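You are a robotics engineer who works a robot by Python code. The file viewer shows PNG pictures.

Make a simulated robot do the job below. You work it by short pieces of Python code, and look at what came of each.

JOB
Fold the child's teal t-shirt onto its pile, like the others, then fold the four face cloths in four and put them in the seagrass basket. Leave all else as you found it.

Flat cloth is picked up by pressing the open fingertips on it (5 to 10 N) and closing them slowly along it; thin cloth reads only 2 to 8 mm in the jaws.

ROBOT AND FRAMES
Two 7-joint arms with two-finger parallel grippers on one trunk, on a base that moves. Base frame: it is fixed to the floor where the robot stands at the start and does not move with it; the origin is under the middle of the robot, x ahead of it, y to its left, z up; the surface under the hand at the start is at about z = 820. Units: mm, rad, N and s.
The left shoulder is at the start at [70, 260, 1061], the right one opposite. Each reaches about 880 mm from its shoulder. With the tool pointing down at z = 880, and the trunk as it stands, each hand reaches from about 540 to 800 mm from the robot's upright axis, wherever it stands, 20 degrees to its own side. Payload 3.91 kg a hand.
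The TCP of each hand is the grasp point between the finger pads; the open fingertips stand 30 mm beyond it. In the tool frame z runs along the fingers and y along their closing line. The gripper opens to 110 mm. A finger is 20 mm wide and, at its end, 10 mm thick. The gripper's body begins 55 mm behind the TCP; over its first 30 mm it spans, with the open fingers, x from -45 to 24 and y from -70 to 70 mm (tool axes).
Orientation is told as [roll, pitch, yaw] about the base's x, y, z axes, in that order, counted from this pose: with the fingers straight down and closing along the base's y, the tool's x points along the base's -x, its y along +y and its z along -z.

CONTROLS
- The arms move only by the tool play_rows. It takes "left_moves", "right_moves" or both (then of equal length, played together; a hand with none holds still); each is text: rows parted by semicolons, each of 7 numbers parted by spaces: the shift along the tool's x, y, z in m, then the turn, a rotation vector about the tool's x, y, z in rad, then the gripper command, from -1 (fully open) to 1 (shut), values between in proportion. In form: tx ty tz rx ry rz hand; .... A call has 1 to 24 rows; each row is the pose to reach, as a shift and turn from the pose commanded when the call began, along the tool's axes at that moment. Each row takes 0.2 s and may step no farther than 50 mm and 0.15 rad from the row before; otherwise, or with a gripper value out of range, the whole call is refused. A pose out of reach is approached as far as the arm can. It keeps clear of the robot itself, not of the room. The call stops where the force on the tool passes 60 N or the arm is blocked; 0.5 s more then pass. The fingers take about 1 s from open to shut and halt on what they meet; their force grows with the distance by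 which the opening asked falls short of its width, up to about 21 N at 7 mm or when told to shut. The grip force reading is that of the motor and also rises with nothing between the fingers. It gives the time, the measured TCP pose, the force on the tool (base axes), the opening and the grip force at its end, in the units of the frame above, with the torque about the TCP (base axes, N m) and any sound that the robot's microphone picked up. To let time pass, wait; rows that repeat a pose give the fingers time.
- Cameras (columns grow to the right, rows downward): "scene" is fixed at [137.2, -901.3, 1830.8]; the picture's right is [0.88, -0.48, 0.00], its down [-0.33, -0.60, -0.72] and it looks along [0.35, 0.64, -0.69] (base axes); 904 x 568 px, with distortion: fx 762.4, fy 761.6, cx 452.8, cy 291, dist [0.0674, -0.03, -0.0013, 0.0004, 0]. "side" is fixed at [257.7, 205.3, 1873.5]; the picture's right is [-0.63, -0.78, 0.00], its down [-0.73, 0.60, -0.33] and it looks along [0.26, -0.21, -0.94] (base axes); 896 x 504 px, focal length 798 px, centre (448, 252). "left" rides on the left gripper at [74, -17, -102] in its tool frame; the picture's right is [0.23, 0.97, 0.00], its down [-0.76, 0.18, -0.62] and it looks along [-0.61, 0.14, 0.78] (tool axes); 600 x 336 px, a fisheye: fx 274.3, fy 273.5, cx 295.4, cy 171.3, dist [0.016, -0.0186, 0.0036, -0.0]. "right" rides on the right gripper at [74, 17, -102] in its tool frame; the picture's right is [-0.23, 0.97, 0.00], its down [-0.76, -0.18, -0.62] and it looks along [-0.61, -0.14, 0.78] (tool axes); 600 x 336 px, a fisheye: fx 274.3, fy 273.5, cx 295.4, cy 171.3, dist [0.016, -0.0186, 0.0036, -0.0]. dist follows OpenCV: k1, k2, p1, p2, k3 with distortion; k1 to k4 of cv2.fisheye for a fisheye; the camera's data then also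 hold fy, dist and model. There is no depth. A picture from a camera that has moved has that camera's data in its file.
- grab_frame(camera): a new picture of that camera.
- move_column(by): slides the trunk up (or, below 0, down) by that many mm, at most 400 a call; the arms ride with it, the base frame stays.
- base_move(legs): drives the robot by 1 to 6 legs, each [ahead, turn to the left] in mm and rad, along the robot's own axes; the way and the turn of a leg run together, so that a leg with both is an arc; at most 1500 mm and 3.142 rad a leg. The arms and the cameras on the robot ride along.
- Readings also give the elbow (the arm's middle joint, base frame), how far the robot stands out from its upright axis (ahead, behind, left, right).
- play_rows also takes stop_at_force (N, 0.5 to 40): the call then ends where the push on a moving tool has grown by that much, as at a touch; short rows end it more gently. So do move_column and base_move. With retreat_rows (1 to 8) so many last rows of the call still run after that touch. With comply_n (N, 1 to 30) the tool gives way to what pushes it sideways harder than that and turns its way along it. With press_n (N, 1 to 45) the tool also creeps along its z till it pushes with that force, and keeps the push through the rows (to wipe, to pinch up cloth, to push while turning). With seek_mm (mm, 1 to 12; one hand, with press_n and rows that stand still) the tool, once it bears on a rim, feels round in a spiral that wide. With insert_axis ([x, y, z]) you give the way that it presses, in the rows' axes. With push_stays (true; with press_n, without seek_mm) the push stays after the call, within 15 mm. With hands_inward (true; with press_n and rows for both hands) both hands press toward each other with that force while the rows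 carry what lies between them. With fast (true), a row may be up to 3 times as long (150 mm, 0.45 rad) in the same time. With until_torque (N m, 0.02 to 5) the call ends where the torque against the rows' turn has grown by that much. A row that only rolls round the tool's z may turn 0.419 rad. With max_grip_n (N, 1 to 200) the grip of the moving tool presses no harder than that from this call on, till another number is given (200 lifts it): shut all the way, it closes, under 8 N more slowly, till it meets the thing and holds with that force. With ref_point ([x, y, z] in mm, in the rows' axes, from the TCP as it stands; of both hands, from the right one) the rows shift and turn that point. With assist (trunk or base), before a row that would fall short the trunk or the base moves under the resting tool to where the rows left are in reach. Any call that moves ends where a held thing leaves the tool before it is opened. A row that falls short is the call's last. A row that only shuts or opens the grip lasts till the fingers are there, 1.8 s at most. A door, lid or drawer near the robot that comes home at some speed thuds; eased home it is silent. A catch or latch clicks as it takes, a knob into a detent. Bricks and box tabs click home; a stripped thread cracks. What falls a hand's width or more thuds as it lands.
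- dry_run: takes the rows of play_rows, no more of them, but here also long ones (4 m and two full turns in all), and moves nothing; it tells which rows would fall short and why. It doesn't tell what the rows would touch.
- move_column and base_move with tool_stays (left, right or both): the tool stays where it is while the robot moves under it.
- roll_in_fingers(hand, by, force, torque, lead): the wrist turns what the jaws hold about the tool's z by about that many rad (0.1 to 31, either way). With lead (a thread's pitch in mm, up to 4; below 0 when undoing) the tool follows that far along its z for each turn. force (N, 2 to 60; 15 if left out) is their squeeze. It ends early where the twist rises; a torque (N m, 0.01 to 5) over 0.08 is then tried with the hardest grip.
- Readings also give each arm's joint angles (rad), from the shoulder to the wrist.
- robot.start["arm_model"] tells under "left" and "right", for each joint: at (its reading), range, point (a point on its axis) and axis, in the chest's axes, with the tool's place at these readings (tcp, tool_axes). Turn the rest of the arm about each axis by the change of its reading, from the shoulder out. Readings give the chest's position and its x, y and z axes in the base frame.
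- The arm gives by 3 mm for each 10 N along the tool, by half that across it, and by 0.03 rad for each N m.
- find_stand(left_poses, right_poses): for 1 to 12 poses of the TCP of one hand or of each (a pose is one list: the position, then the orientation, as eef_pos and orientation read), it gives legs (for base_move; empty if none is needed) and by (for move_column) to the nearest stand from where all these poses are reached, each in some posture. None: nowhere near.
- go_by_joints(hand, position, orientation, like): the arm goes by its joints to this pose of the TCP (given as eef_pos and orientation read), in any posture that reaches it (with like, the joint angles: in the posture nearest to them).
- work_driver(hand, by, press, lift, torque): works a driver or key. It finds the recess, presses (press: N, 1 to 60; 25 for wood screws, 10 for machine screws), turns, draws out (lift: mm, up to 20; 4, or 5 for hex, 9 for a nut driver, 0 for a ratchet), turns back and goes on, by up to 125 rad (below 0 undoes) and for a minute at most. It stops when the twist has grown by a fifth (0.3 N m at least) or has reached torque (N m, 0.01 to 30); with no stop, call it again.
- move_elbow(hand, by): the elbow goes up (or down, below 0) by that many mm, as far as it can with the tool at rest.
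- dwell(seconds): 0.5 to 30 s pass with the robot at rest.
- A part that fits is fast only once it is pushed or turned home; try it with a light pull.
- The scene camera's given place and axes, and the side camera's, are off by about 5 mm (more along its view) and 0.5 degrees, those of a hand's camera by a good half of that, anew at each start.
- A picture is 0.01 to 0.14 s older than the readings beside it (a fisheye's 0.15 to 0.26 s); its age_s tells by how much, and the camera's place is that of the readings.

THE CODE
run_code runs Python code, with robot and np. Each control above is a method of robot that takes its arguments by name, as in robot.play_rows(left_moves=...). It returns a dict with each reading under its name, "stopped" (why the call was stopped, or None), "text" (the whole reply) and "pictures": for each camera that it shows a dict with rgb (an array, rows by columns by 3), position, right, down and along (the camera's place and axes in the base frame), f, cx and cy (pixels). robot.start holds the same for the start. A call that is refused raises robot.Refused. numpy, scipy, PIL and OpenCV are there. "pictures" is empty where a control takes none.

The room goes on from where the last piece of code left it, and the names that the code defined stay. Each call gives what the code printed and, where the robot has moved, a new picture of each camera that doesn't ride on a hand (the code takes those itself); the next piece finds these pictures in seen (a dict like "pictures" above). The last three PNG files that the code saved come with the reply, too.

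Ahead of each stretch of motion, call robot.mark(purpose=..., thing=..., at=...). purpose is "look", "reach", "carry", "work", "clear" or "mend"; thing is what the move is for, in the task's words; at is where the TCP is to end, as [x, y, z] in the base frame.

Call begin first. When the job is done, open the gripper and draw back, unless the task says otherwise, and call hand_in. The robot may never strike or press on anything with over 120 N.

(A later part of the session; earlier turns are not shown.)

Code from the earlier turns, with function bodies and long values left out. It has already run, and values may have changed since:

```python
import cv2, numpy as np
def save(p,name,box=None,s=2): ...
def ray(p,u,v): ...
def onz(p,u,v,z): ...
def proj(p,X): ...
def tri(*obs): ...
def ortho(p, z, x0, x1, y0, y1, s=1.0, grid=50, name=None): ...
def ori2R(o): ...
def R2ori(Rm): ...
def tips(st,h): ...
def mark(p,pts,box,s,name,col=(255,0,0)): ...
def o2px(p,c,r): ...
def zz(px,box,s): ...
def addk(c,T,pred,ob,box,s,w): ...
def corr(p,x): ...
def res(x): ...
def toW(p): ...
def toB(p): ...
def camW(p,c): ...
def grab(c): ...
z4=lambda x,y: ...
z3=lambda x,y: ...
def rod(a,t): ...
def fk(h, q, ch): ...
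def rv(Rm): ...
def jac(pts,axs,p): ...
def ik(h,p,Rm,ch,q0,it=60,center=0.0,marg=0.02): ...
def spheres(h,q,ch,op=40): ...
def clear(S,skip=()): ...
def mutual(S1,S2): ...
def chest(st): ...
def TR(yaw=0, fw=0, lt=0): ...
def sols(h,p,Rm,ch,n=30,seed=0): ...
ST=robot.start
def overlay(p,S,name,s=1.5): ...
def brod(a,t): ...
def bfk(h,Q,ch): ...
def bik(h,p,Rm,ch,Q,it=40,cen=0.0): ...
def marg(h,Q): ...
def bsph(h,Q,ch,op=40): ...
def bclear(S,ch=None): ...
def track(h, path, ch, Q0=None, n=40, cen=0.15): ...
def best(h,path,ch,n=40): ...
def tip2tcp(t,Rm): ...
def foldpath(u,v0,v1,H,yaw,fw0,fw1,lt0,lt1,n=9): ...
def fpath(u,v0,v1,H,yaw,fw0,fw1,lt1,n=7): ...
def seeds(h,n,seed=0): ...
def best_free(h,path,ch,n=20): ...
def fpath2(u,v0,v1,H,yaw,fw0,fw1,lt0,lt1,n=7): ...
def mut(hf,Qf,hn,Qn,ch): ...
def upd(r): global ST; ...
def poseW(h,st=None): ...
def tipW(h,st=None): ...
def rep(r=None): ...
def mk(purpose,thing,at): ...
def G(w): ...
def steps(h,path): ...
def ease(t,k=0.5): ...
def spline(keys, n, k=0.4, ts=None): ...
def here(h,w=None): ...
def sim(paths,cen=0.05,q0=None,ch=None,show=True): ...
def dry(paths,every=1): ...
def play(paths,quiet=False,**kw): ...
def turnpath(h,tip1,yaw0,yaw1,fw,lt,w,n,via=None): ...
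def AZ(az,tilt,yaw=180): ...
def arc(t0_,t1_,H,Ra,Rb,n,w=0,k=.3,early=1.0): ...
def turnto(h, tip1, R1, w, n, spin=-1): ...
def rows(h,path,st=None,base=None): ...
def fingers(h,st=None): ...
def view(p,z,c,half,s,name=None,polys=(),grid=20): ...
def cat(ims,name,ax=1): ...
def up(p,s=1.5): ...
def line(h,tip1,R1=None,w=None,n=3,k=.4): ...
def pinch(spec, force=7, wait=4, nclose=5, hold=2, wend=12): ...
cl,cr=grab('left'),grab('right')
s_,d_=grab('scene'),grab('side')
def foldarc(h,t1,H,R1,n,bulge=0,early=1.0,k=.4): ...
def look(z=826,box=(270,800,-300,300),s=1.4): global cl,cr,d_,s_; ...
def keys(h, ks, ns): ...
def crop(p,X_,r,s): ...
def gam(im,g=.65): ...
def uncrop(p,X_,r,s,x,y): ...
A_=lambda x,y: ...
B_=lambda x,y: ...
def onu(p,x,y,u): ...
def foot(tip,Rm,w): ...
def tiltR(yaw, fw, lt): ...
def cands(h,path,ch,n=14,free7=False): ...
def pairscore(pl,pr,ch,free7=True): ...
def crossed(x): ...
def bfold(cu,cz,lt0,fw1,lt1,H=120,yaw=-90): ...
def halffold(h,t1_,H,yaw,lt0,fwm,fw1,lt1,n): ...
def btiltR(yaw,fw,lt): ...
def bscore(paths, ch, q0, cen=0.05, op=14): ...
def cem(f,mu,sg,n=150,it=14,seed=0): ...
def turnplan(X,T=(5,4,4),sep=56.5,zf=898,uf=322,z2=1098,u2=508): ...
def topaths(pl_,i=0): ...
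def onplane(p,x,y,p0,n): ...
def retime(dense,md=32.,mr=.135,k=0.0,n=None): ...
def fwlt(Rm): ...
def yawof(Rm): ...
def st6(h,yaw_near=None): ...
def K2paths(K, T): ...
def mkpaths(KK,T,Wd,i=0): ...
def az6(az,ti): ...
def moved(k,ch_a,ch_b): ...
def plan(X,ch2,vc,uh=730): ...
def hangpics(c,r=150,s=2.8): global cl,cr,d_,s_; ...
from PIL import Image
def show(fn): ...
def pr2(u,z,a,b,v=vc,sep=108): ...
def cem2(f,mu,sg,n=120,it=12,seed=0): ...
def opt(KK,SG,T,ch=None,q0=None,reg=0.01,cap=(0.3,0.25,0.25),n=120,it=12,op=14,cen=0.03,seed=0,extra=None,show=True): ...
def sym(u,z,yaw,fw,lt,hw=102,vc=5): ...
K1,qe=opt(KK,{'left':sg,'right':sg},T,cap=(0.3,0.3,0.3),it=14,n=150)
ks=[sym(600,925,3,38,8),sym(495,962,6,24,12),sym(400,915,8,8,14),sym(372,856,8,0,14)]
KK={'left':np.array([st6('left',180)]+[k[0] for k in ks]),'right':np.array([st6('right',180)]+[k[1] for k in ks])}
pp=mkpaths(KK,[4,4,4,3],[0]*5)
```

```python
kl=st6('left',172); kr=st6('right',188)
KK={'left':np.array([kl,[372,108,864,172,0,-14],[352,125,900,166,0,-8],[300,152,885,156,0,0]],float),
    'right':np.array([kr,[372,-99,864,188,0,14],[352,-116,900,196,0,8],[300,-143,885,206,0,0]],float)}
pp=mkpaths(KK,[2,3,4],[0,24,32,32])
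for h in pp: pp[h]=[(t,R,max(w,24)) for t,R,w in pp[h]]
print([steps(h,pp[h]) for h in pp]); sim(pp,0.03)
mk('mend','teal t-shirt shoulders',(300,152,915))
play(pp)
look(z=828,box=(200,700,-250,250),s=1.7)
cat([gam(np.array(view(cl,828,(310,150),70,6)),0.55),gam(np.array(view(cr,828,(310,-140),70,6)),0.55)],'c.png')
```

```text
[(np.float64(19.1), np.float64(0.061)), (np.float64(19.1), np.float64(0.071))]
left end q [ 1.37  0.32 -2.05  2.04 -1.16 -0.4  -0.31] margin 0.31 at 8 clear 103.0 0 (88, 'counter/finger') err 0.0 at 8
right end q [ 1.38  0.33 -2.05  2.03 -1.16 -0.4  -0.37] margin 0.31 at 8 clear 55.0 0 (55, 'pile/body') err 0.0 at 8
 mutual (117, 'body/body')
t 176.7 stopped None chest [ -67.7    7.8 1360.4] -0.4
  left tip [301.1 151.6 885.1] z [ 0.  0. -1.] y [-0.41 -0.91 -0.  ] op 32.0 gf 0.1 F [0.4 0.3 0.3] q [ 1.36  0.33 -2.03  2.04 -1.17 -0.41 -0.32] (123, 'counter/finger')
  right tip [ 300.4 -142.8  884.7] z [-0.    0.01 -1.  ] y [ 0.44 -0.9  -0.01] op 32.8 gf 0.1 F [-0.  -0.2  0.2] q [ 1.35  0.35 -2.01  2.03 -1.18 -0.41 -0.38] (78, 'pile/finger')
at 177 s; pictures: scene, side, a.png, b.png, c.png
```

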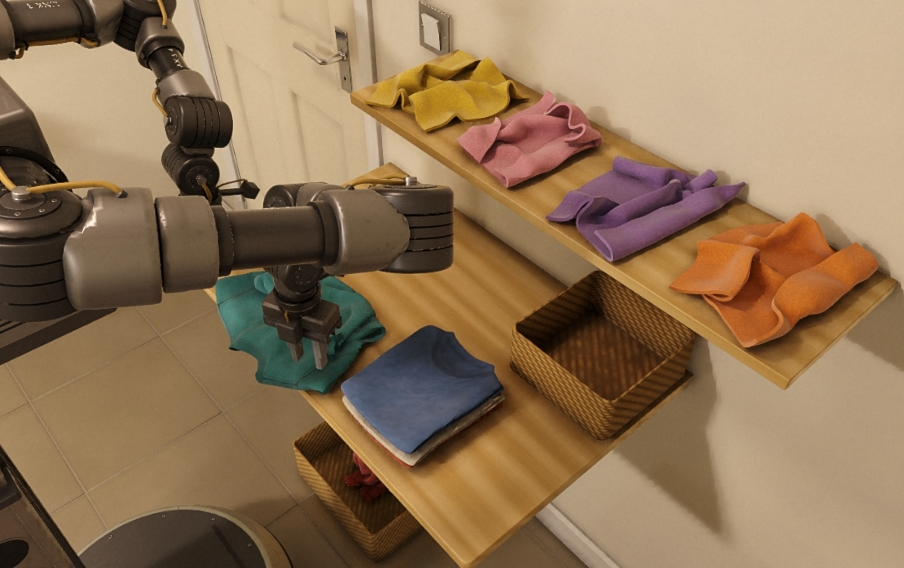

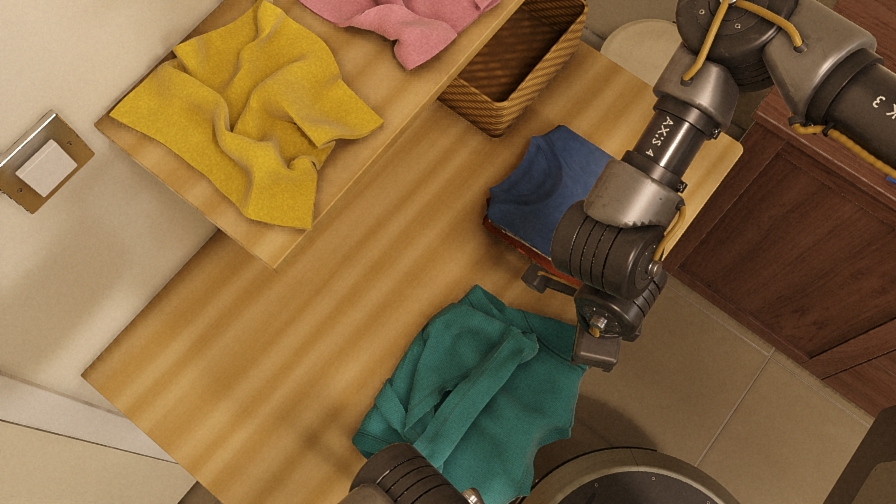

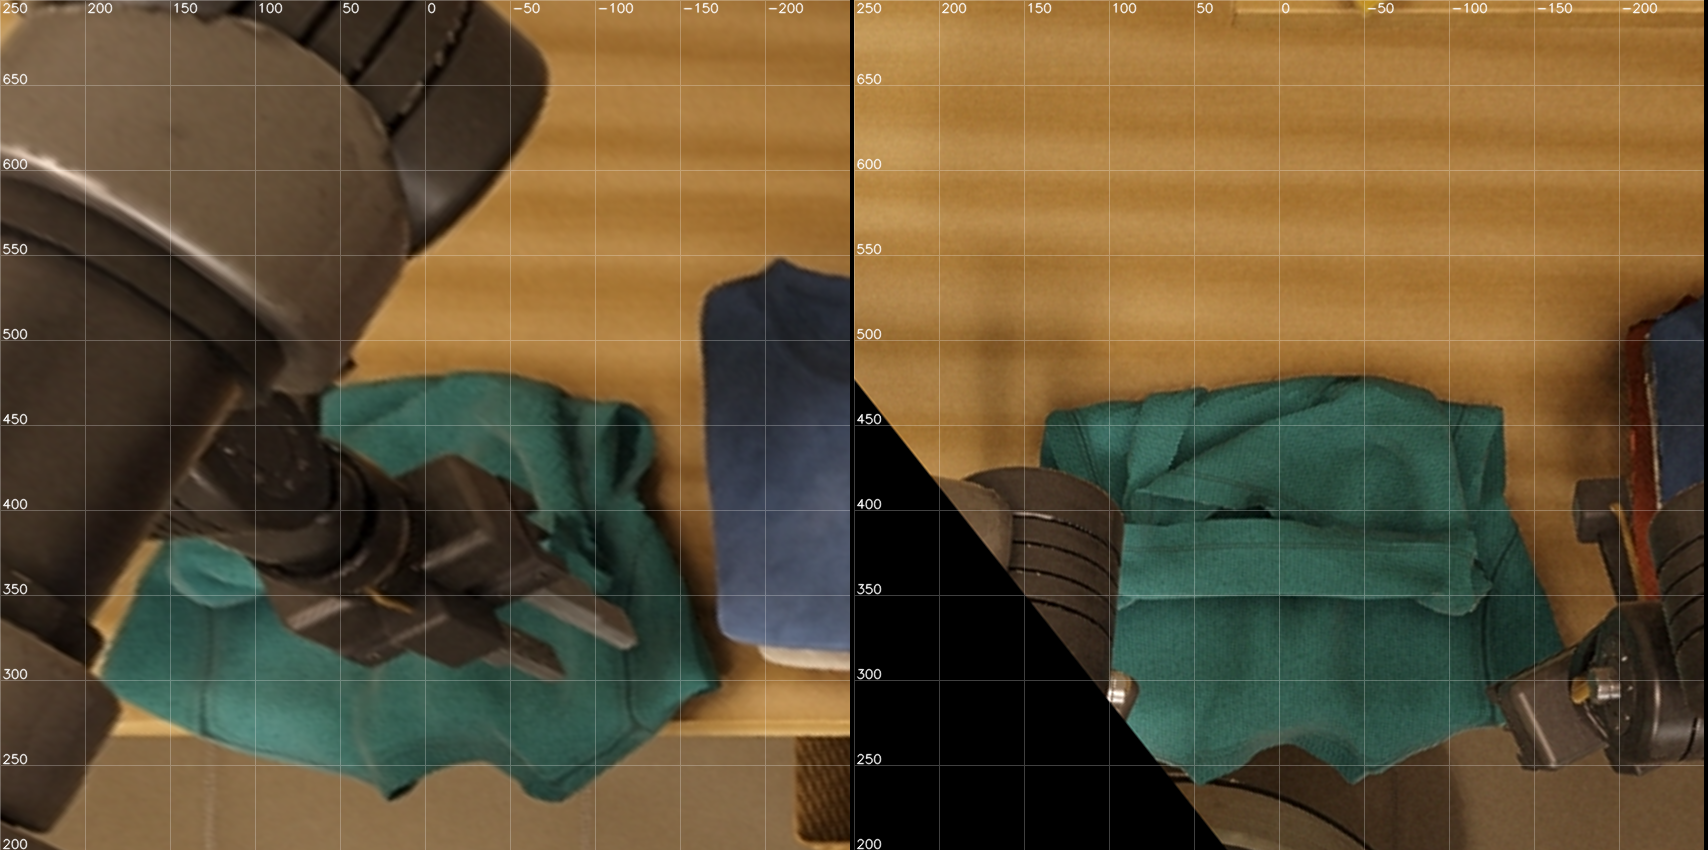

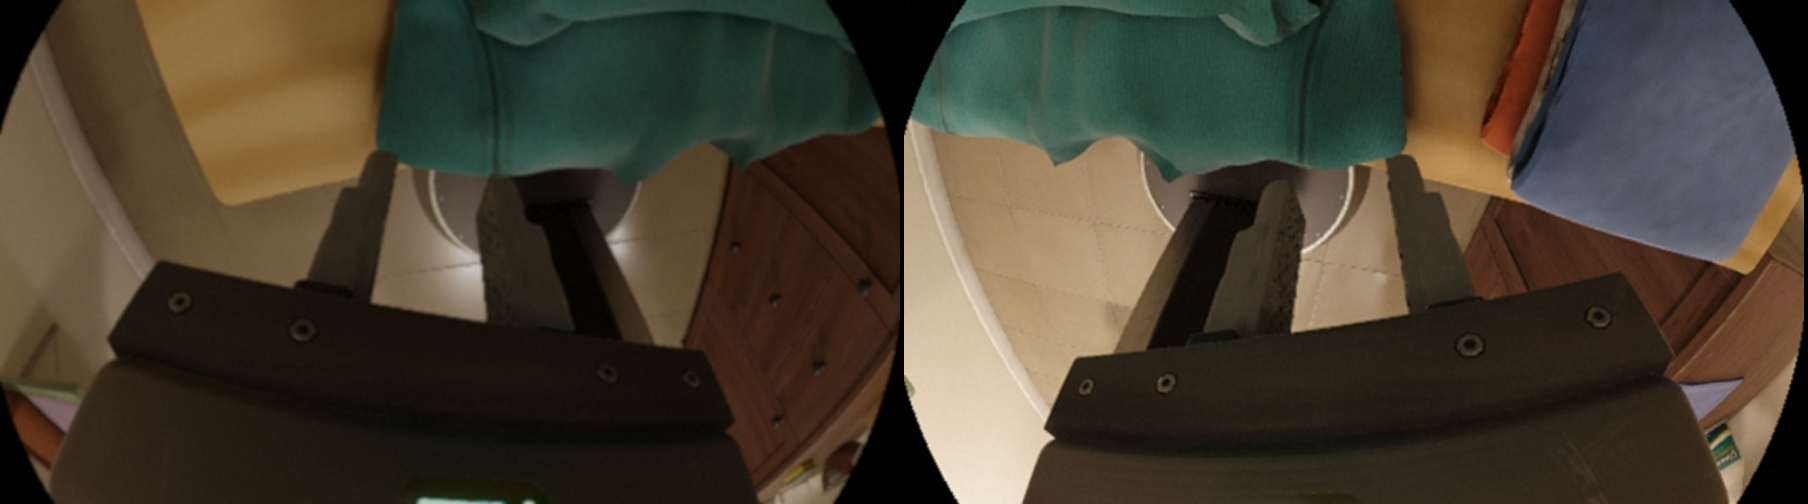

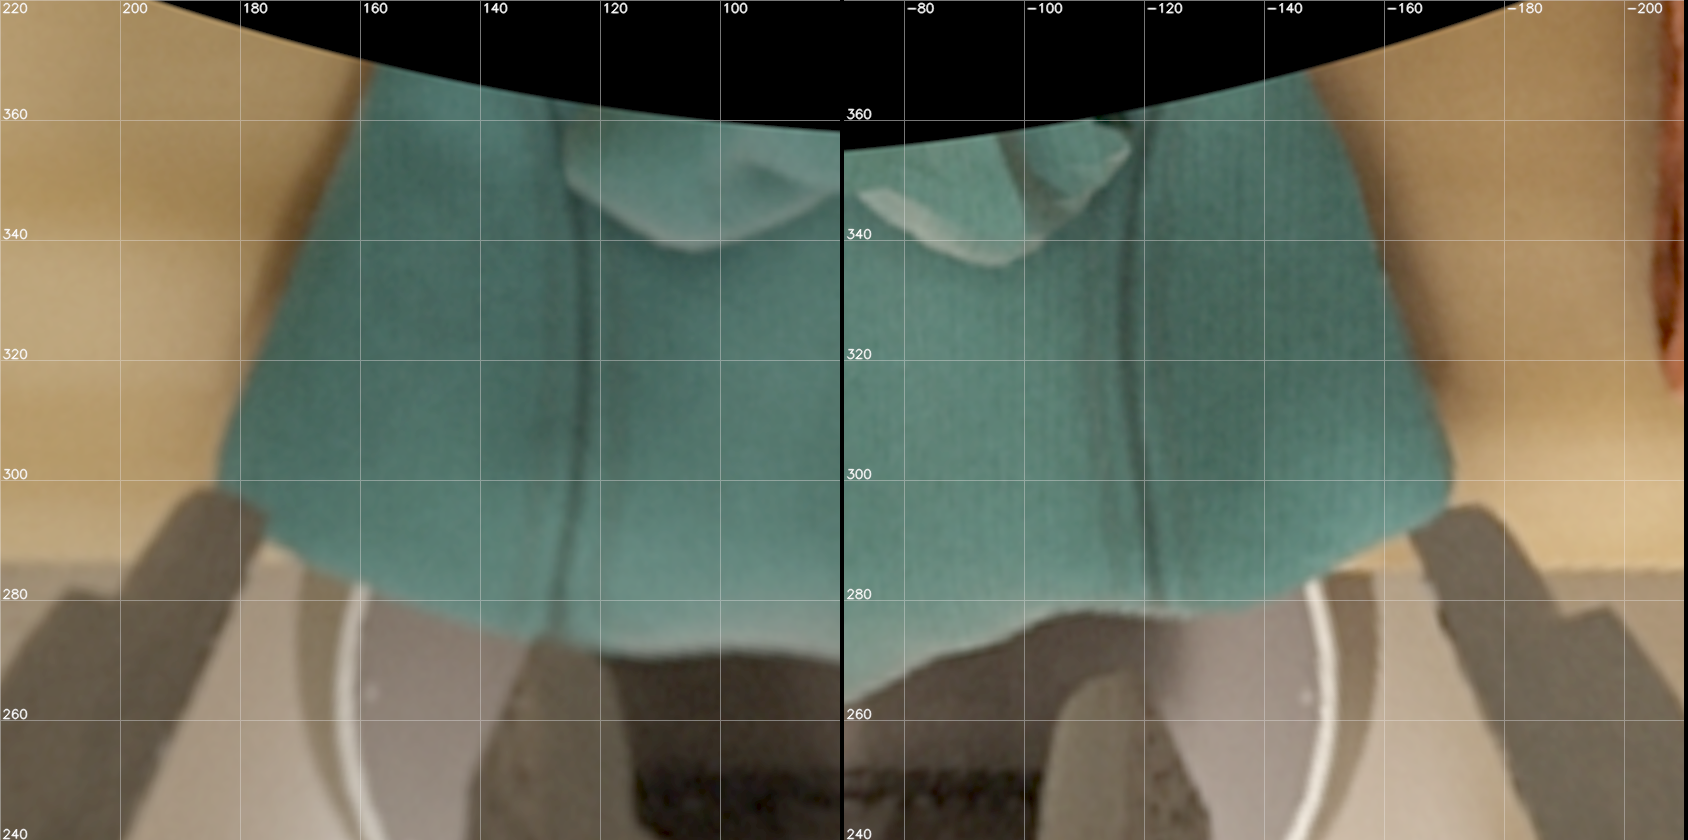

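```python
pp={'left':line('left',(295,146,836),tiltR(160,0,0),32,n=3),'right':line('right',(296,-139,836),tiltR(201,0,0),32,n=3)}
mk('reach','teal t-shirt shoulders',(295,146,866))
play(pp)
pinch({'left':1,'right':-1},force=7)
look(z=828,box=(200,700,-250,250),s=1.2)
```

```text
t 178.0 stopped None chest [ -68.     7.9 1359.6] -0.4
  left tip [294.3 145.9 835.7] z [ 0.  0. -1.] y [-0.34 -0.94  0.  ] op 32.0 gf 0.1 F [0.5 0.3 0.3] q [ 1.25  0.31 -2.05  1.91 -1.11 -0.48 -0.35] (74, 'counter/finger')
  right tip [ 295.9 -139.   836.2] z [ 0. -0. -1.] y [ 0.36 -0.93  0.  ] op 32.8 gf 0.1 F [-0.1 -0.2  0.2] q [ 1.25  0.32 -2.05  1.91 -1.11 -0.47 -0.39] (43, 'pile/body')
t 180.7 stopped None chest [ -69.     7.9 1359.7] -0.4
  left tip [289.6 134.  824.1] z [-0. -0. -1.] y [-0.34 -0.94  0.  ] op 3.4 gf 5.4 F [0.5 1.9 6. ] q [ 1.22  0.28 -2.05  1.87 -1.1  -0.49 -0.35] (62, 'counter/finger')
  right tip [ 291.3 -126.3  824.2] z [ 0.01 -0.01 -1.  ] y [ 0.36 -0.93  0.01] op 3.4 gf 3.1 F [ 0.  -2.1  9.8] q [ 1.22  0.28 -2.05  1.87 -1.11 -0.49 -0.38] (36, 'pile/body')
at 181 s; pictures: scene, side, a.png, b.png
```

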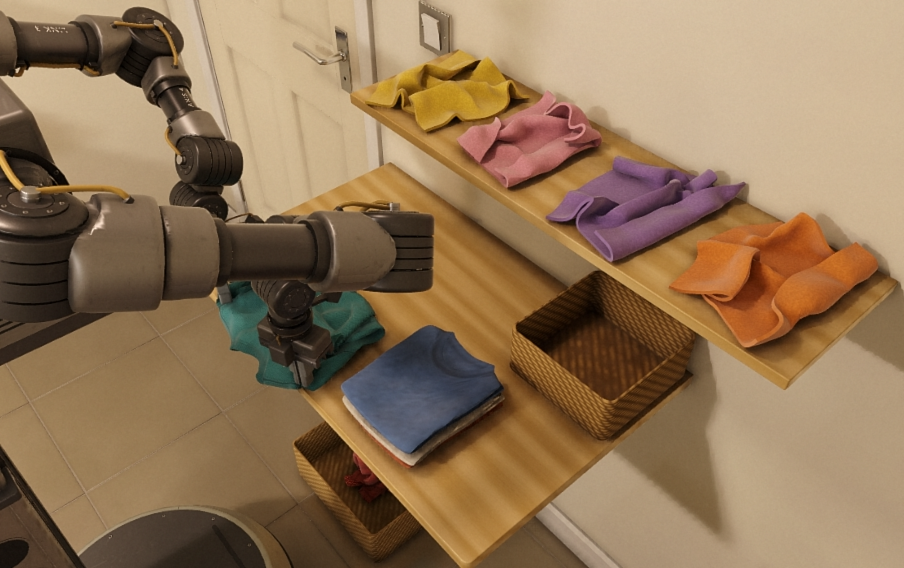

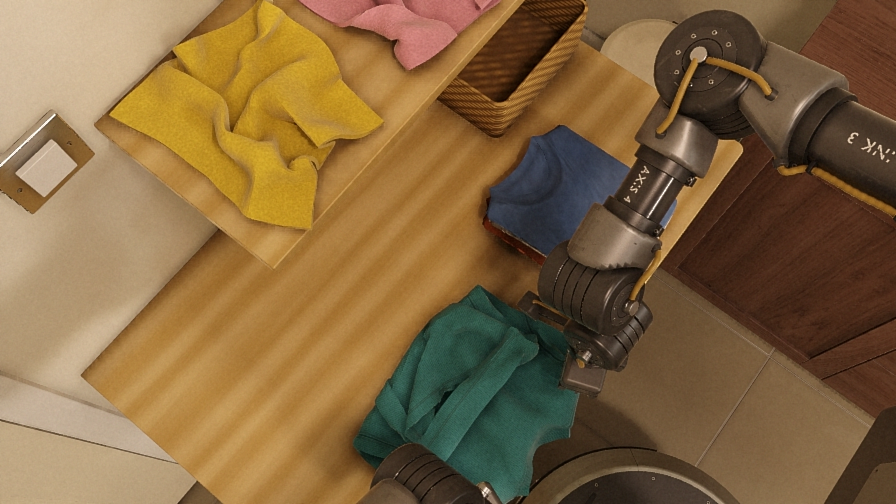

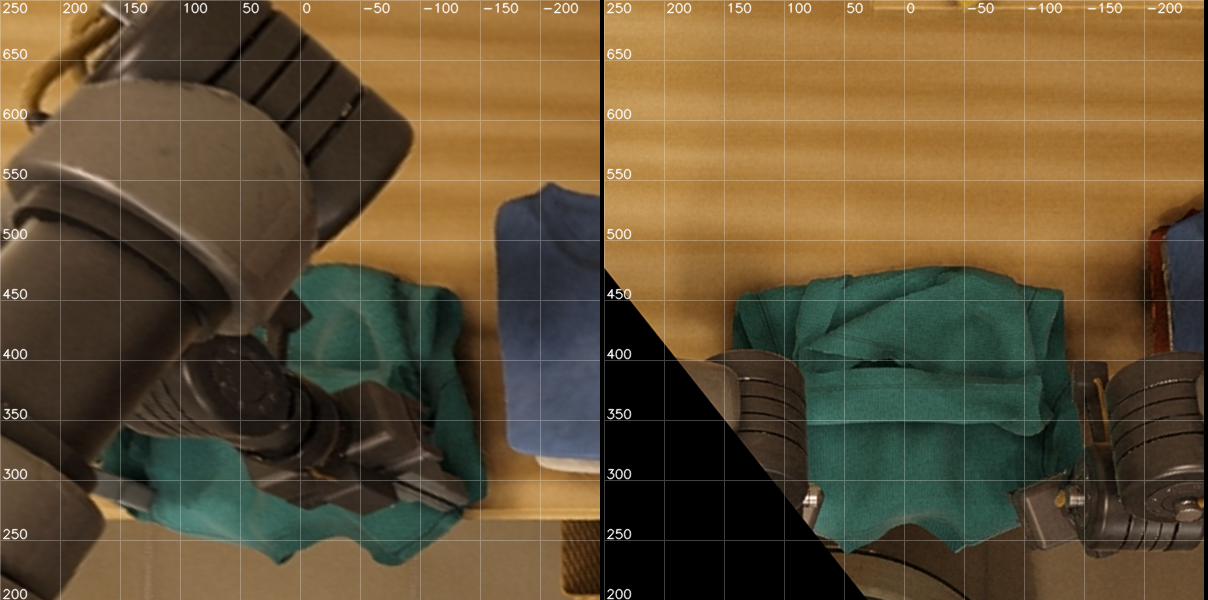

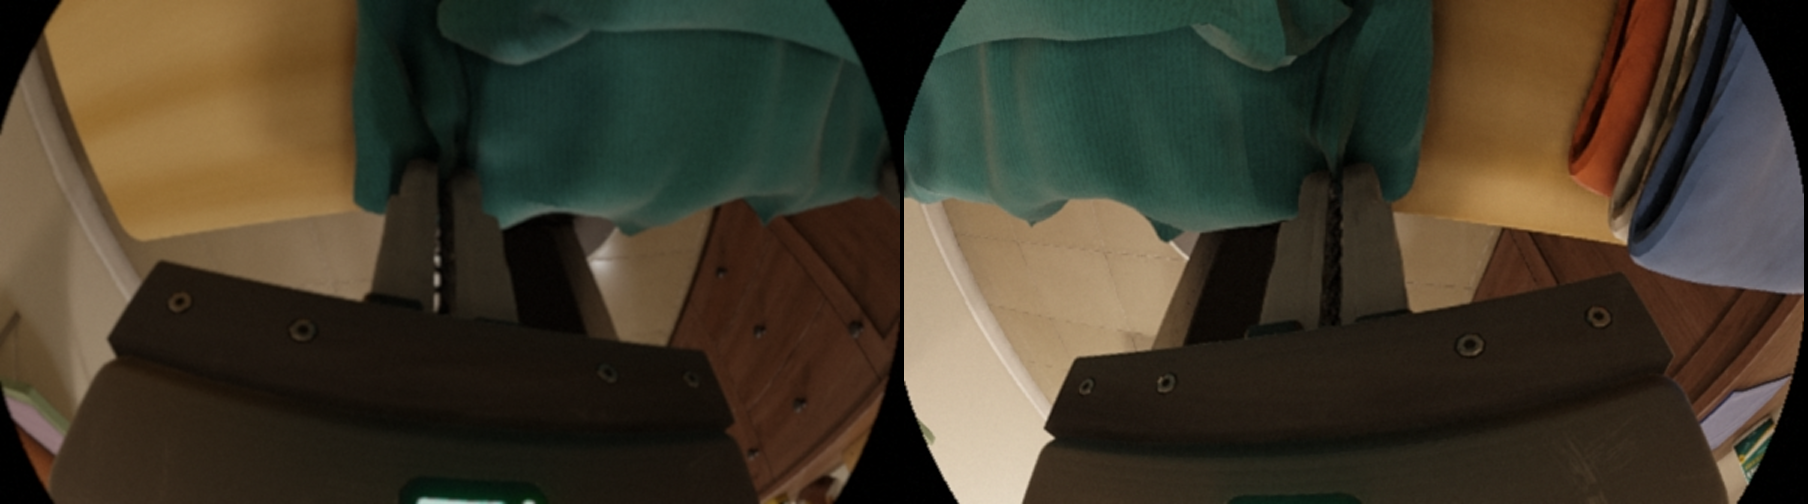

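```python
ks=[sym(292,980,18,-6,16,hw=134,vc=8),sym(285,1275,20,-16,28,hw=136,vc=15)]
KK={'left':[st6('left',160)]+[k[0] for k in ks],'right':[st6('right',200)]+[k[1] for k in ks]}
sg=[[0]*6]+[[0,0,0,5,6,6]]*2
T=[5,8]
K1,qe=opt(KK,{'left':sg,'right':sg},T,cap=(0.35,0.3,0.3),it=6)
pp=mkpaths(K1,T,[0]*3); print([steps(h,pp[h]) for h in pp]); sim(pp,0.03)
mk('mend','teal t-shirt',(292,165,1300))
play(pp)
hangpics((285,15,1050),r=230,s=1.9)
```

```text
score -0.001 [[0.42 1.05 0.43 0.58 1.37]]
left [[290, 134, 824, 160, 0, 0], [292, 142, 980, 163, -10, -14], [285, 151, 1275, 159, -17, -27]] endq [ 2.04  0.79 -1.54  2.25 -1.07  0.75 -0.14]
right [[291, -126, 824, 201, 0, 0], [292, -126, 980, 197, -8, 16], [285, -121, 1275, 200, -18, 26]] endq [ 2.03  0.73 -1.54  2.22 -1.06  0.74 -0.11]
[(np.float64(39.7), np.float64(0.07)), (np.float64(39.8), np.float64(0.08))]
left end q [ 2.05  0.79 -1.55  2.25 -1.06  0.75 -0.14] margin 0.21 at 9 clear 105.0 0 (90, 'counter/finger') err 0.0 at 8
right end q [ 2.03  0.73 -1.55  2.22 -1.06  0.74 -0.11] margin 0.22 at 9 clear 58.0 0 (58, 'pile/body') err 0.0 at 8
 mutual (137, 'body/body')
t 184.5 stopped None chest [ -67.5    7.8 1360. ] -0.4
  left tip [ 284.9  149.4 1273.2] z [-0.26 -0.44 -0.86] y [-0.29 -0.82  0.5 ] op 2.9 gf 3.4 F [1.3 0.9 0.3] q [ 2.01  0.79 -1.5   2.26 -1.1   0.74 -0.14] (253, 'yellow/cam')
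  right tip [ 288.1 -122.6 1272.3] z [-0.28  0.43 -0.86] y [ 0.27 -0.82 -0.5 ] op 3.1 gf 2.4 F [ 0.5 -0.  -0.6] q [ 1.99  0.73 -1.49  2.22 -1.1   0.74 -0.13] (209, 'yellow/cam')
at 186 s; pictures: scene, side, a.png, b.png
```

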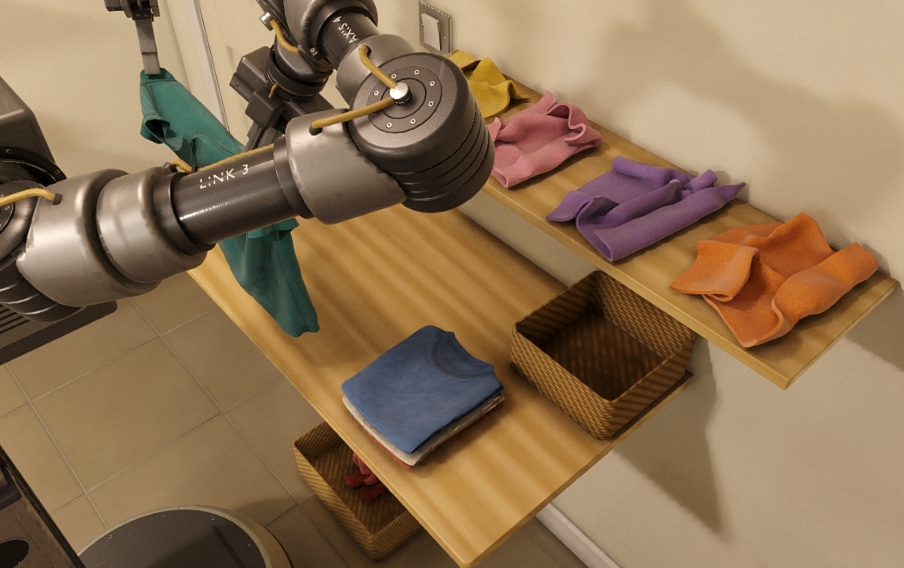

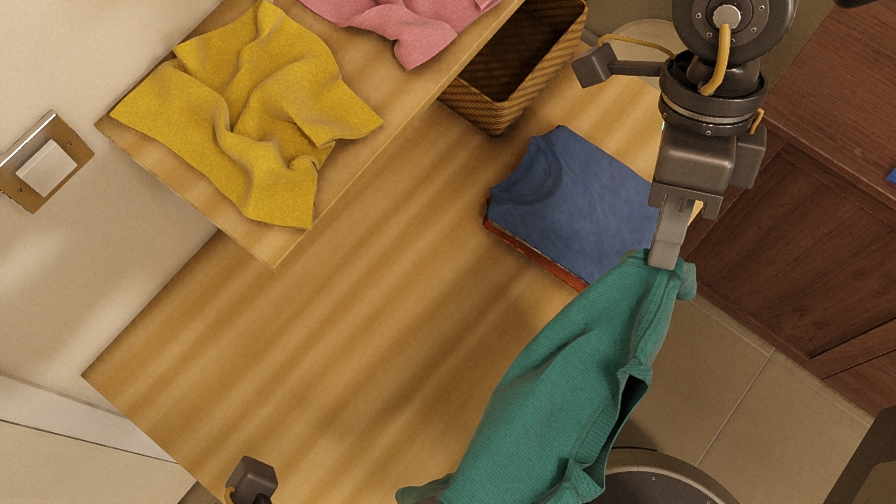

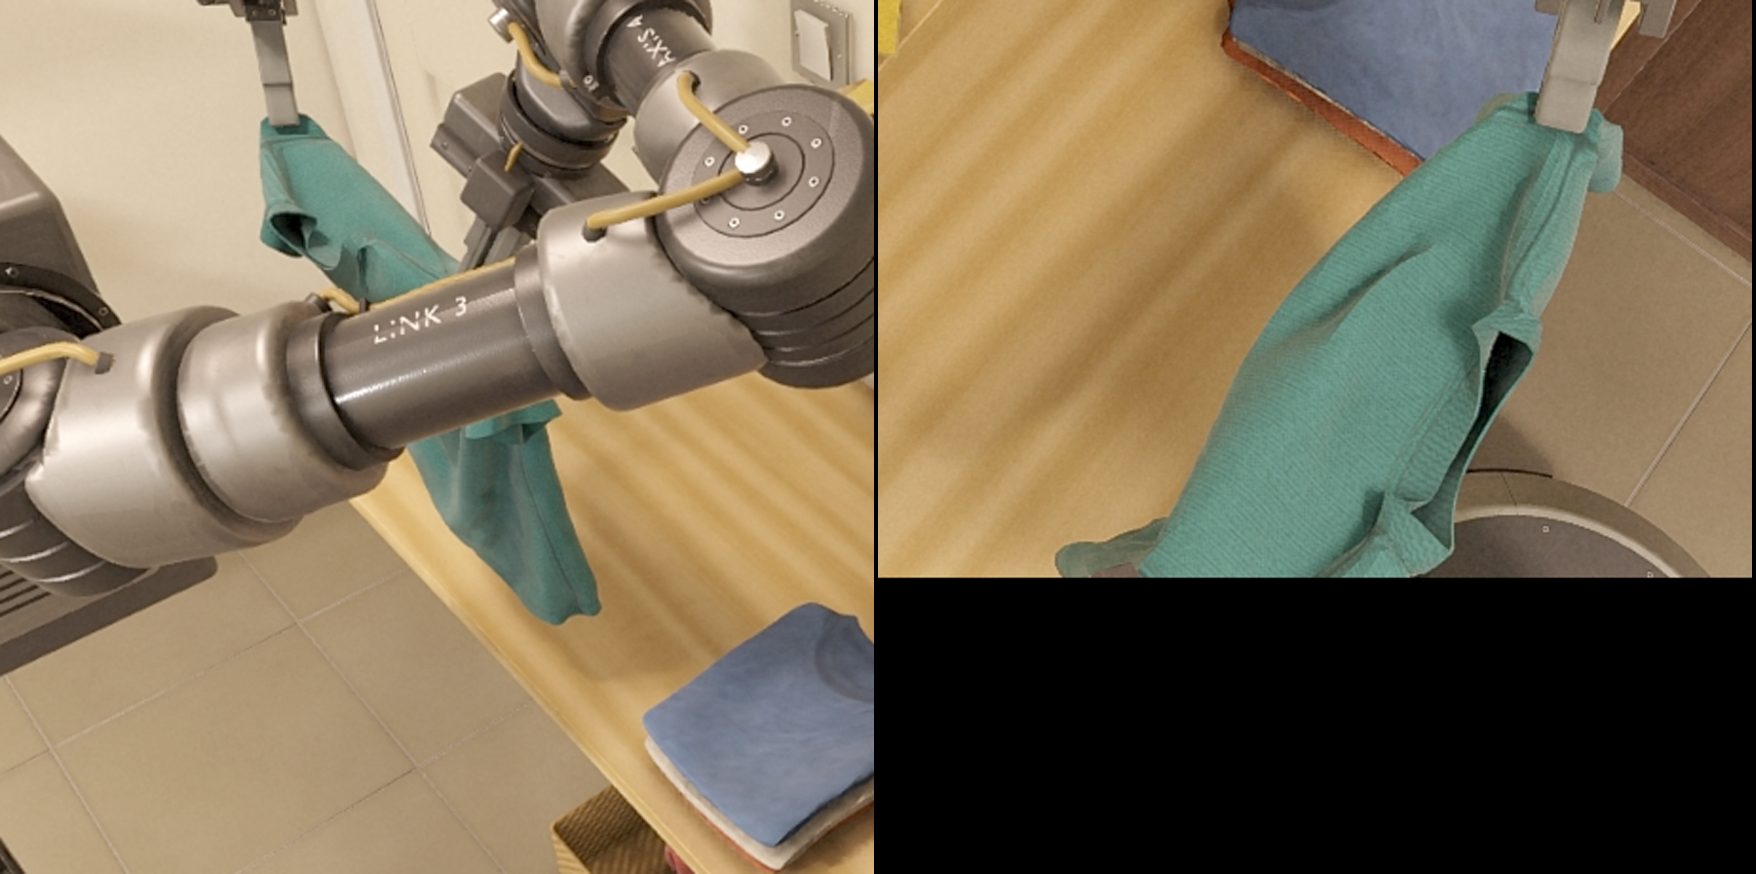

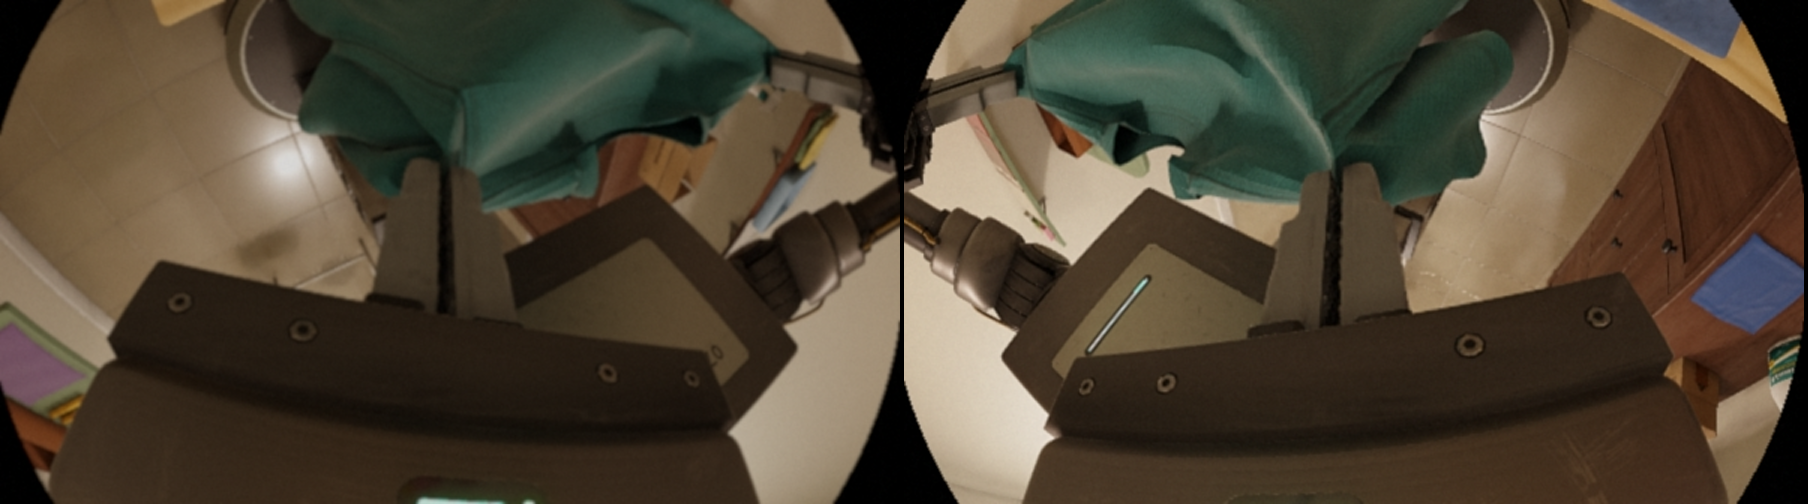

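```python
print(tri((s_,296,336),(d_,640,262)) , onz(s_,296,336,875).round(), onz(s_,318,330,875).round())
q0={h:np.array(ST[h+'_joint angles']) for h in ['left','right']}
res={}
for back,dz in [(100,0),(100,-100)]:
    c_=chest(ST).copy(); c_[0]-=back; c_[2]+=dz
    kl=moved(st6('left',160),chest(ST),c_); kr=moved(st6('right',200),chest(ST),c_)
    ks=[sym(200,1060,18,-15,22,hw=136,vc=20),sym(310,915,10,15,15,hw=136,vc=22),sym(480,862,5,35,10,hw=136,vc=22),sym(700,840,0,56,5,hw=136,vc=22)]
    KK={'left':[kl]+[k[0] for k in ks],'right':[kr]+[k[1] for k in ks]}
    sg=[[0]*6]+[[0,0,0,10,10,8]]*2+[[0,0,0,6,8,6]]*2
    print(back,dz,kl.round())
    res[(back,dz)]=opt(KK,{'left':sg,'right':sg},[4,4,4,5],ch=c_,q0=q0,cap=(0.3,0.25,0.3),it=8)
```

```text
(array([ 278.3, -207.2, 1023.6]), [23.2, 23.2]) [314. -73. 875.] [350. -86. 875.]
100 0 [ 185.  149. 1273.  159.  -17.  -27.]
score -1.938 [[-0.94  0.29 -0.68  0.16  1.44]]
left [[185, 149, 1273, 159, -17, -27], [200, 156, 1060, 158, -16, -38], [310, 158, 915, 176, 22, -15], [480, 158, 862, 171, 29, -9], [700, 158, 840, 186, 64, 3]] endq [ 0.9  -0.03 -1.46  0.26  0.16 -0.31 -1.61]
right [[188, -123, 1272, 200, -18, 27], [200, -116, 1060, 202, -14, 6], [310, -114, 915, 200, 24, 10], [480, -114, 862, 186, 34, 7], [700, -114, 840, 187, 52, 9]] endq [ 1.13 -0.08 -2.29  0.29 -0.11 -0.12 -0.85]
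100 -100 [ 185.  149. 1173.  159.  -17.  -27.]
score -0.005 [[0.43 0.4  0.39 0.28 1.38]]
left [[185, 149, 1173, 159, -17, -27], [200, 156, 1060, 167, -27, -21], [310, 158, 915, 181, 8, -14], [480, 158, 862, 176, 30, -7], [700, 158, 840, 177, 53, -5]] endq [ 1.21 -0.05 -2.08  0.26 -0.24 -0.11 -1.02]
right [[188, -123, 1172, 200, -18, 27], [200, -116, 1060, 203, -19, 15], [310, -114, 915, 175, 18, 12], [480, -114, 862, 185, 21, 7], [700, -114, 840, 178, 58, 0]] endq [ 1.19 -0.09 -1.97  0.32 -0.21 -0.31 -1.07]
at 186 s; pictures: none, as the robot has not moved
```

```python
mk('mend','teal t-shirt',(198,165,1130))
r=robot.base_move(legs=[[-95,0]]); upd(r)
s_=grab('scene'); Image.fromarray(s_['rgb'][150:450,100:400]).resize((900,900),Image.LANCZOS).save('a.png')
rep()
print(onz(s_,250,350,875))
```

```text
t 188.5 stopped None chest [-159.7    8.4 1360. ] -0.4
  left tip [ 192.6  149.2 1272. ] z [-0.26 -0.44 -0.86] y [-0.29 -0.82  0.5 ] op 2.9 gf 3.3 F [2.2 1.2 0.2] q [ 2.    0.78 -1.5   2.26 -1.1   0.73 -0.13] (317, 'shelf/cam')
  right tip [ 195.8 -122.1 1271.6] z [-0.28  0.43 -0.86] y [ 0.27 -0.82 -0.5 ] op 3.1 gf 1.9 F [ 0.8  0.  -0.3] q [ 1.99  0.73 -1.49  2.22 -1.1   0.74 -0.13] (286, 'shelf/cam')
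[239.92 -49.77 875.  ]
at 189 s; pictures: scene, side, a.png
```

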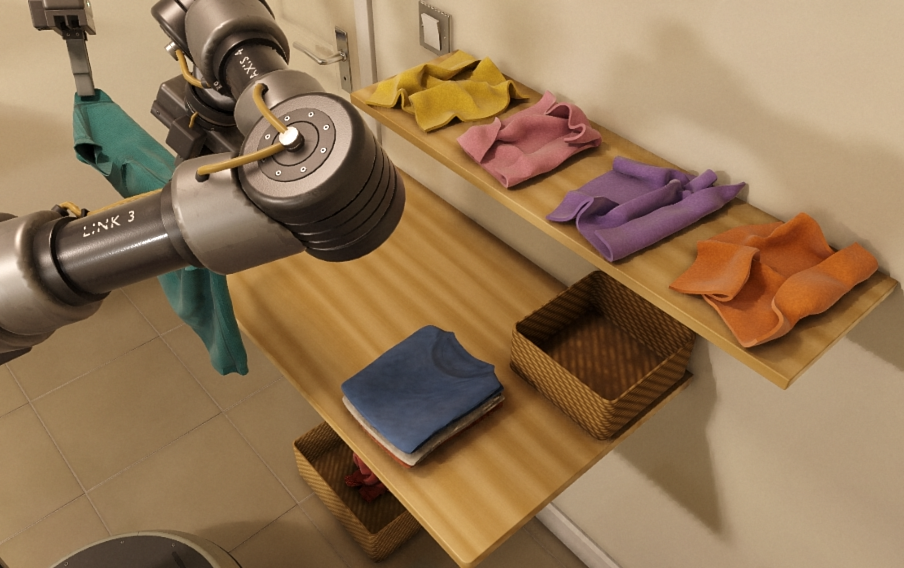

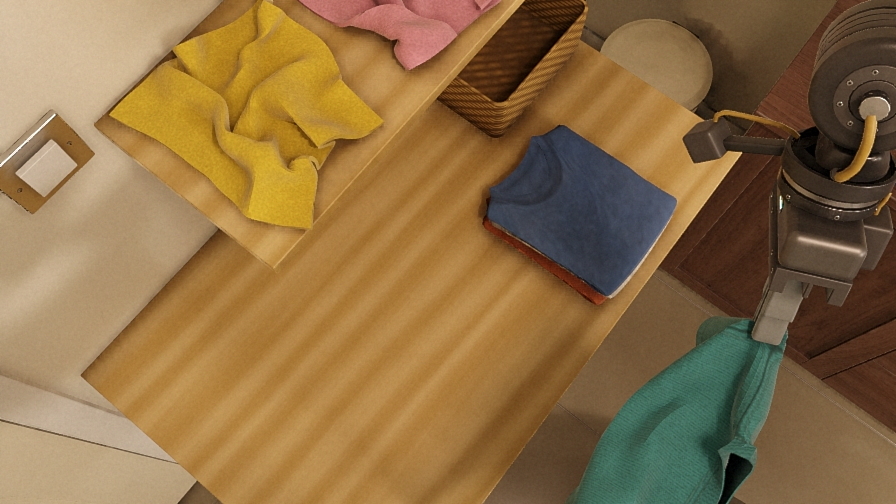

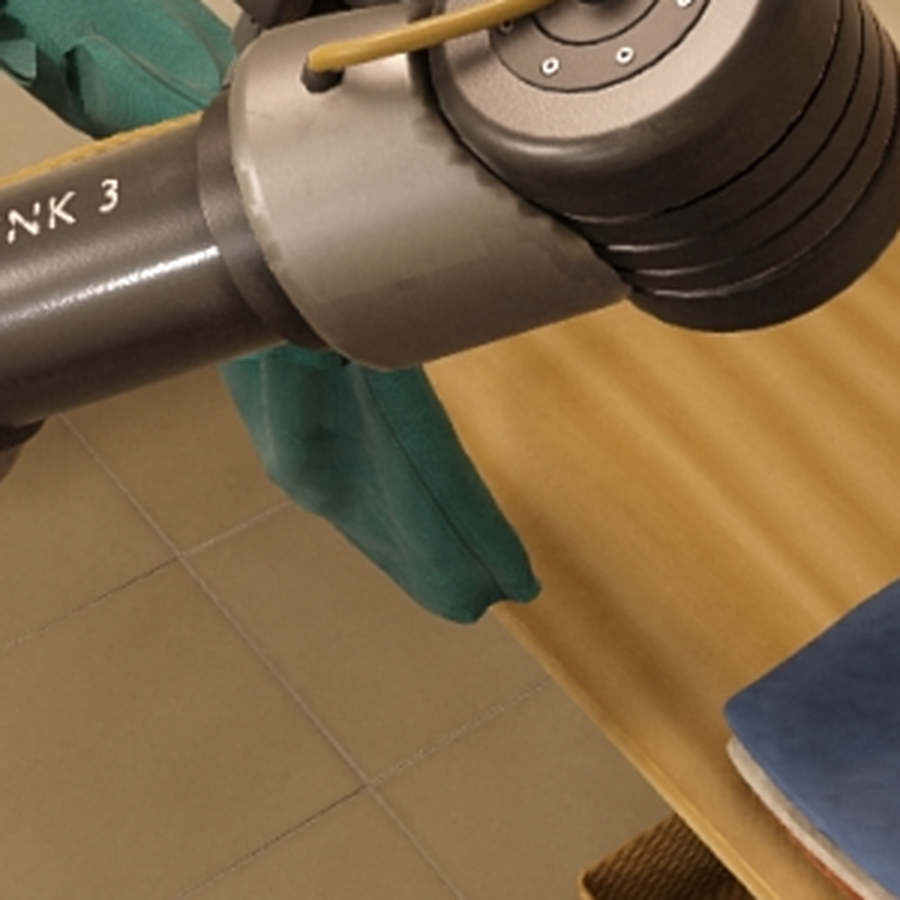

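```python
r=robot.move_column(by=-170); upd(r); rep()
ks=[sym(225,990,15,-12,20,hw=136,vc=20),sym(330,900,8,15,14,hw=136,vc=22),sym(490,860,4,32,8,hw=136,vc=22),sym(700,840,0,54,4,hw=136,vc=22)]
KK={'left':[st6('left',160)]+[k[0] for k in ks],'right':[st6('right',200)]+[k[1] for k in ks]}
sg=[[0]*6]+[[0,0,0,6,8,6]]*2+[[0,0,0,4,6,4]]*2
K1,qe=opt(KK,{'left':sg,'right':sg},[3,4,4,5],cap=(0.3,0.25,0.3),it=8)
pp=mkpaths(K1,[3,5,7,9],[0]*5); print([steps(h,pp[h]) for h in pp]); sim(pp,0.03); dry(pp)
```

```text
t 195.2 stopped None chest [-162.7    8.4 1191.7] -0.4
  left tip [ 189.7  149.8 1103. ] z [-0.26 -0.44 -0.86] y [-0.29 -0.82  0.5 ] op 2.9 gf 3.8 F [1.  1.1 0.5] q [ 2.    0.79 -1.5   2.26 -1.1   0.73 -0.14] (258, 'shelf/cam')
  right tip [ 193.3 -122.2 1102.9] z [-0.28  0.43 -0.86] y [ 0.27 -0.82 -0.5 ] op 3.1 gf 1.9 F [ 0.6  0.1 -0.6] q [ 1.98  0.73 -1.49  2.22 -1.11  0.73 -0.13] (221, 'shelf/cam')
score -0.001 [[0.5  0.38 0.58 0.27 1.36]]
left [[190, 150, 1103, 159, -17, -27], [225, 156, 990, 167, -12, -20], [330, 158, 900, 173, 15, -13], [490, 158, 860, 175, 32, -8], [700, 158, 840, 180, 53, -3]] endq [ 1.4   0.13 -1.98  0.72 -0.39 -0.36 -0.96]
right [[193, -122, 1103, 200, -18, 27], [225, -116, 990, 196, -13, 20], [330, -114, 900, 188, 17, 15], [490, -114, 860, 185, 25, 5], [700, -114, 840, 180, 52, 2]] endq [ 1.4  -0.   -2.03  0.57 -0.44 -0.28 -0.91]
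[(np.float64(44.2), np.float64(0.114)), (np.float64(44.0), np.float64(0.133))]
left end q [ 1.4   0.12 -2.01  0.72 -0.39 -0.36 -0.94] margin 0.25 at 0 clear 38.0 23 (38, 'counter/body') err 0.0 at 23
right end q [ 1.4  -0.01 -2.06  0.57 -0.44 -0.27 -0.89] margin 0.3 at 0 clear 28.0 19 (28, 'pile/body') err 0.0 at 23
 mutual (136, 'body/body')
dry: every row is in reach
at 196 s; pictures: scene, side
```

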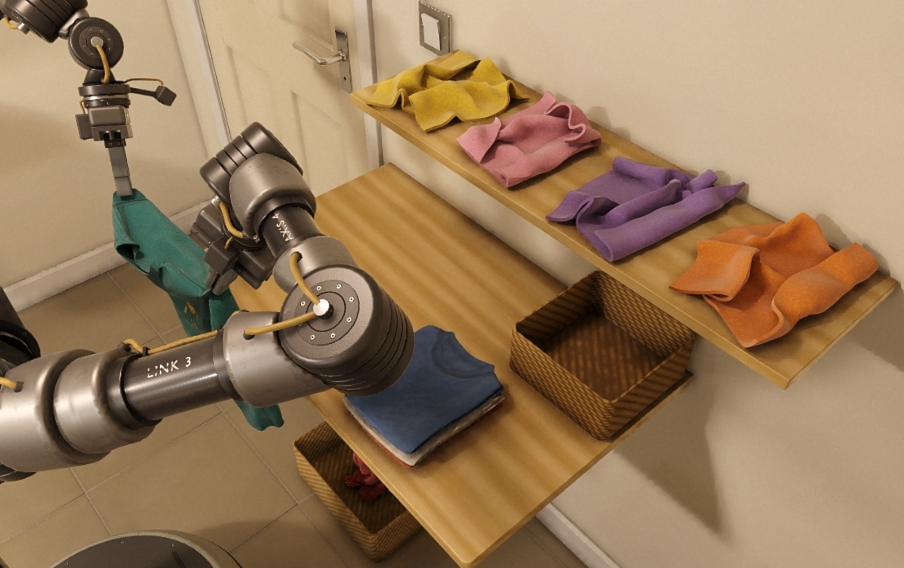

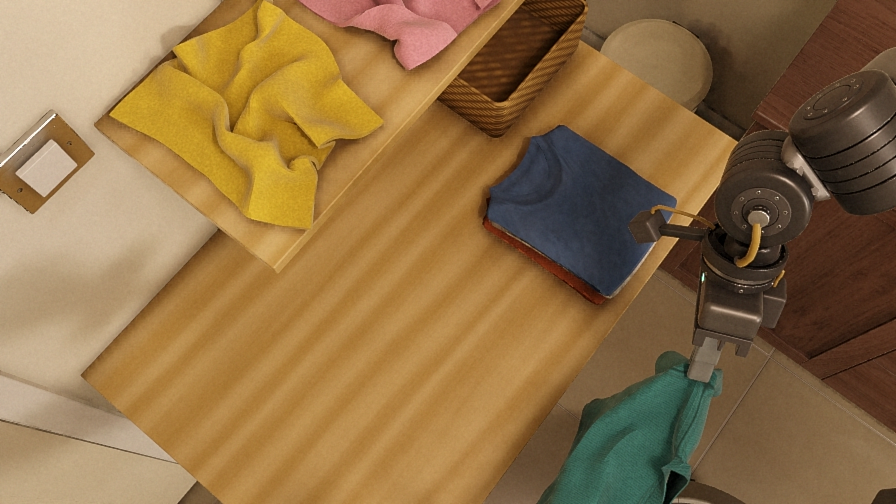

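```python
mk('mend','teal t-shirt',(676,160,858))
play(pp)
look(z=826,box=(200,800,-300,300),s=1.4)
```

```text
t 201.4 stopped None chest [-162.9    8.4 1190.3] -0.4
  left tip [700.1 157.9 840.1] z [ 0.8  -0.03 -0.6 ] y [-0.02 -1.    0.03] op 2.7 gf 3.8 F [-0.2  0.   0.5] q [ 1.4   0.13 -1.97  0.72 -0.4  -0.37 -0.97] (39, 'counter/body')
  right tip [ 699.5 -113.9  839.7] z [ 0.78  0.03 -0.62] y [ 0.02 -1.   -0.02] op 3.1 gf 2.3 F [-0.3 -0.4  0.2] q [ 1.4   0.01 -2.02  0.59 -0.44 -0.29 -0.92] (41, 'counter/body')
at 201 s; pictures: scene, side, a.png, b.png
```

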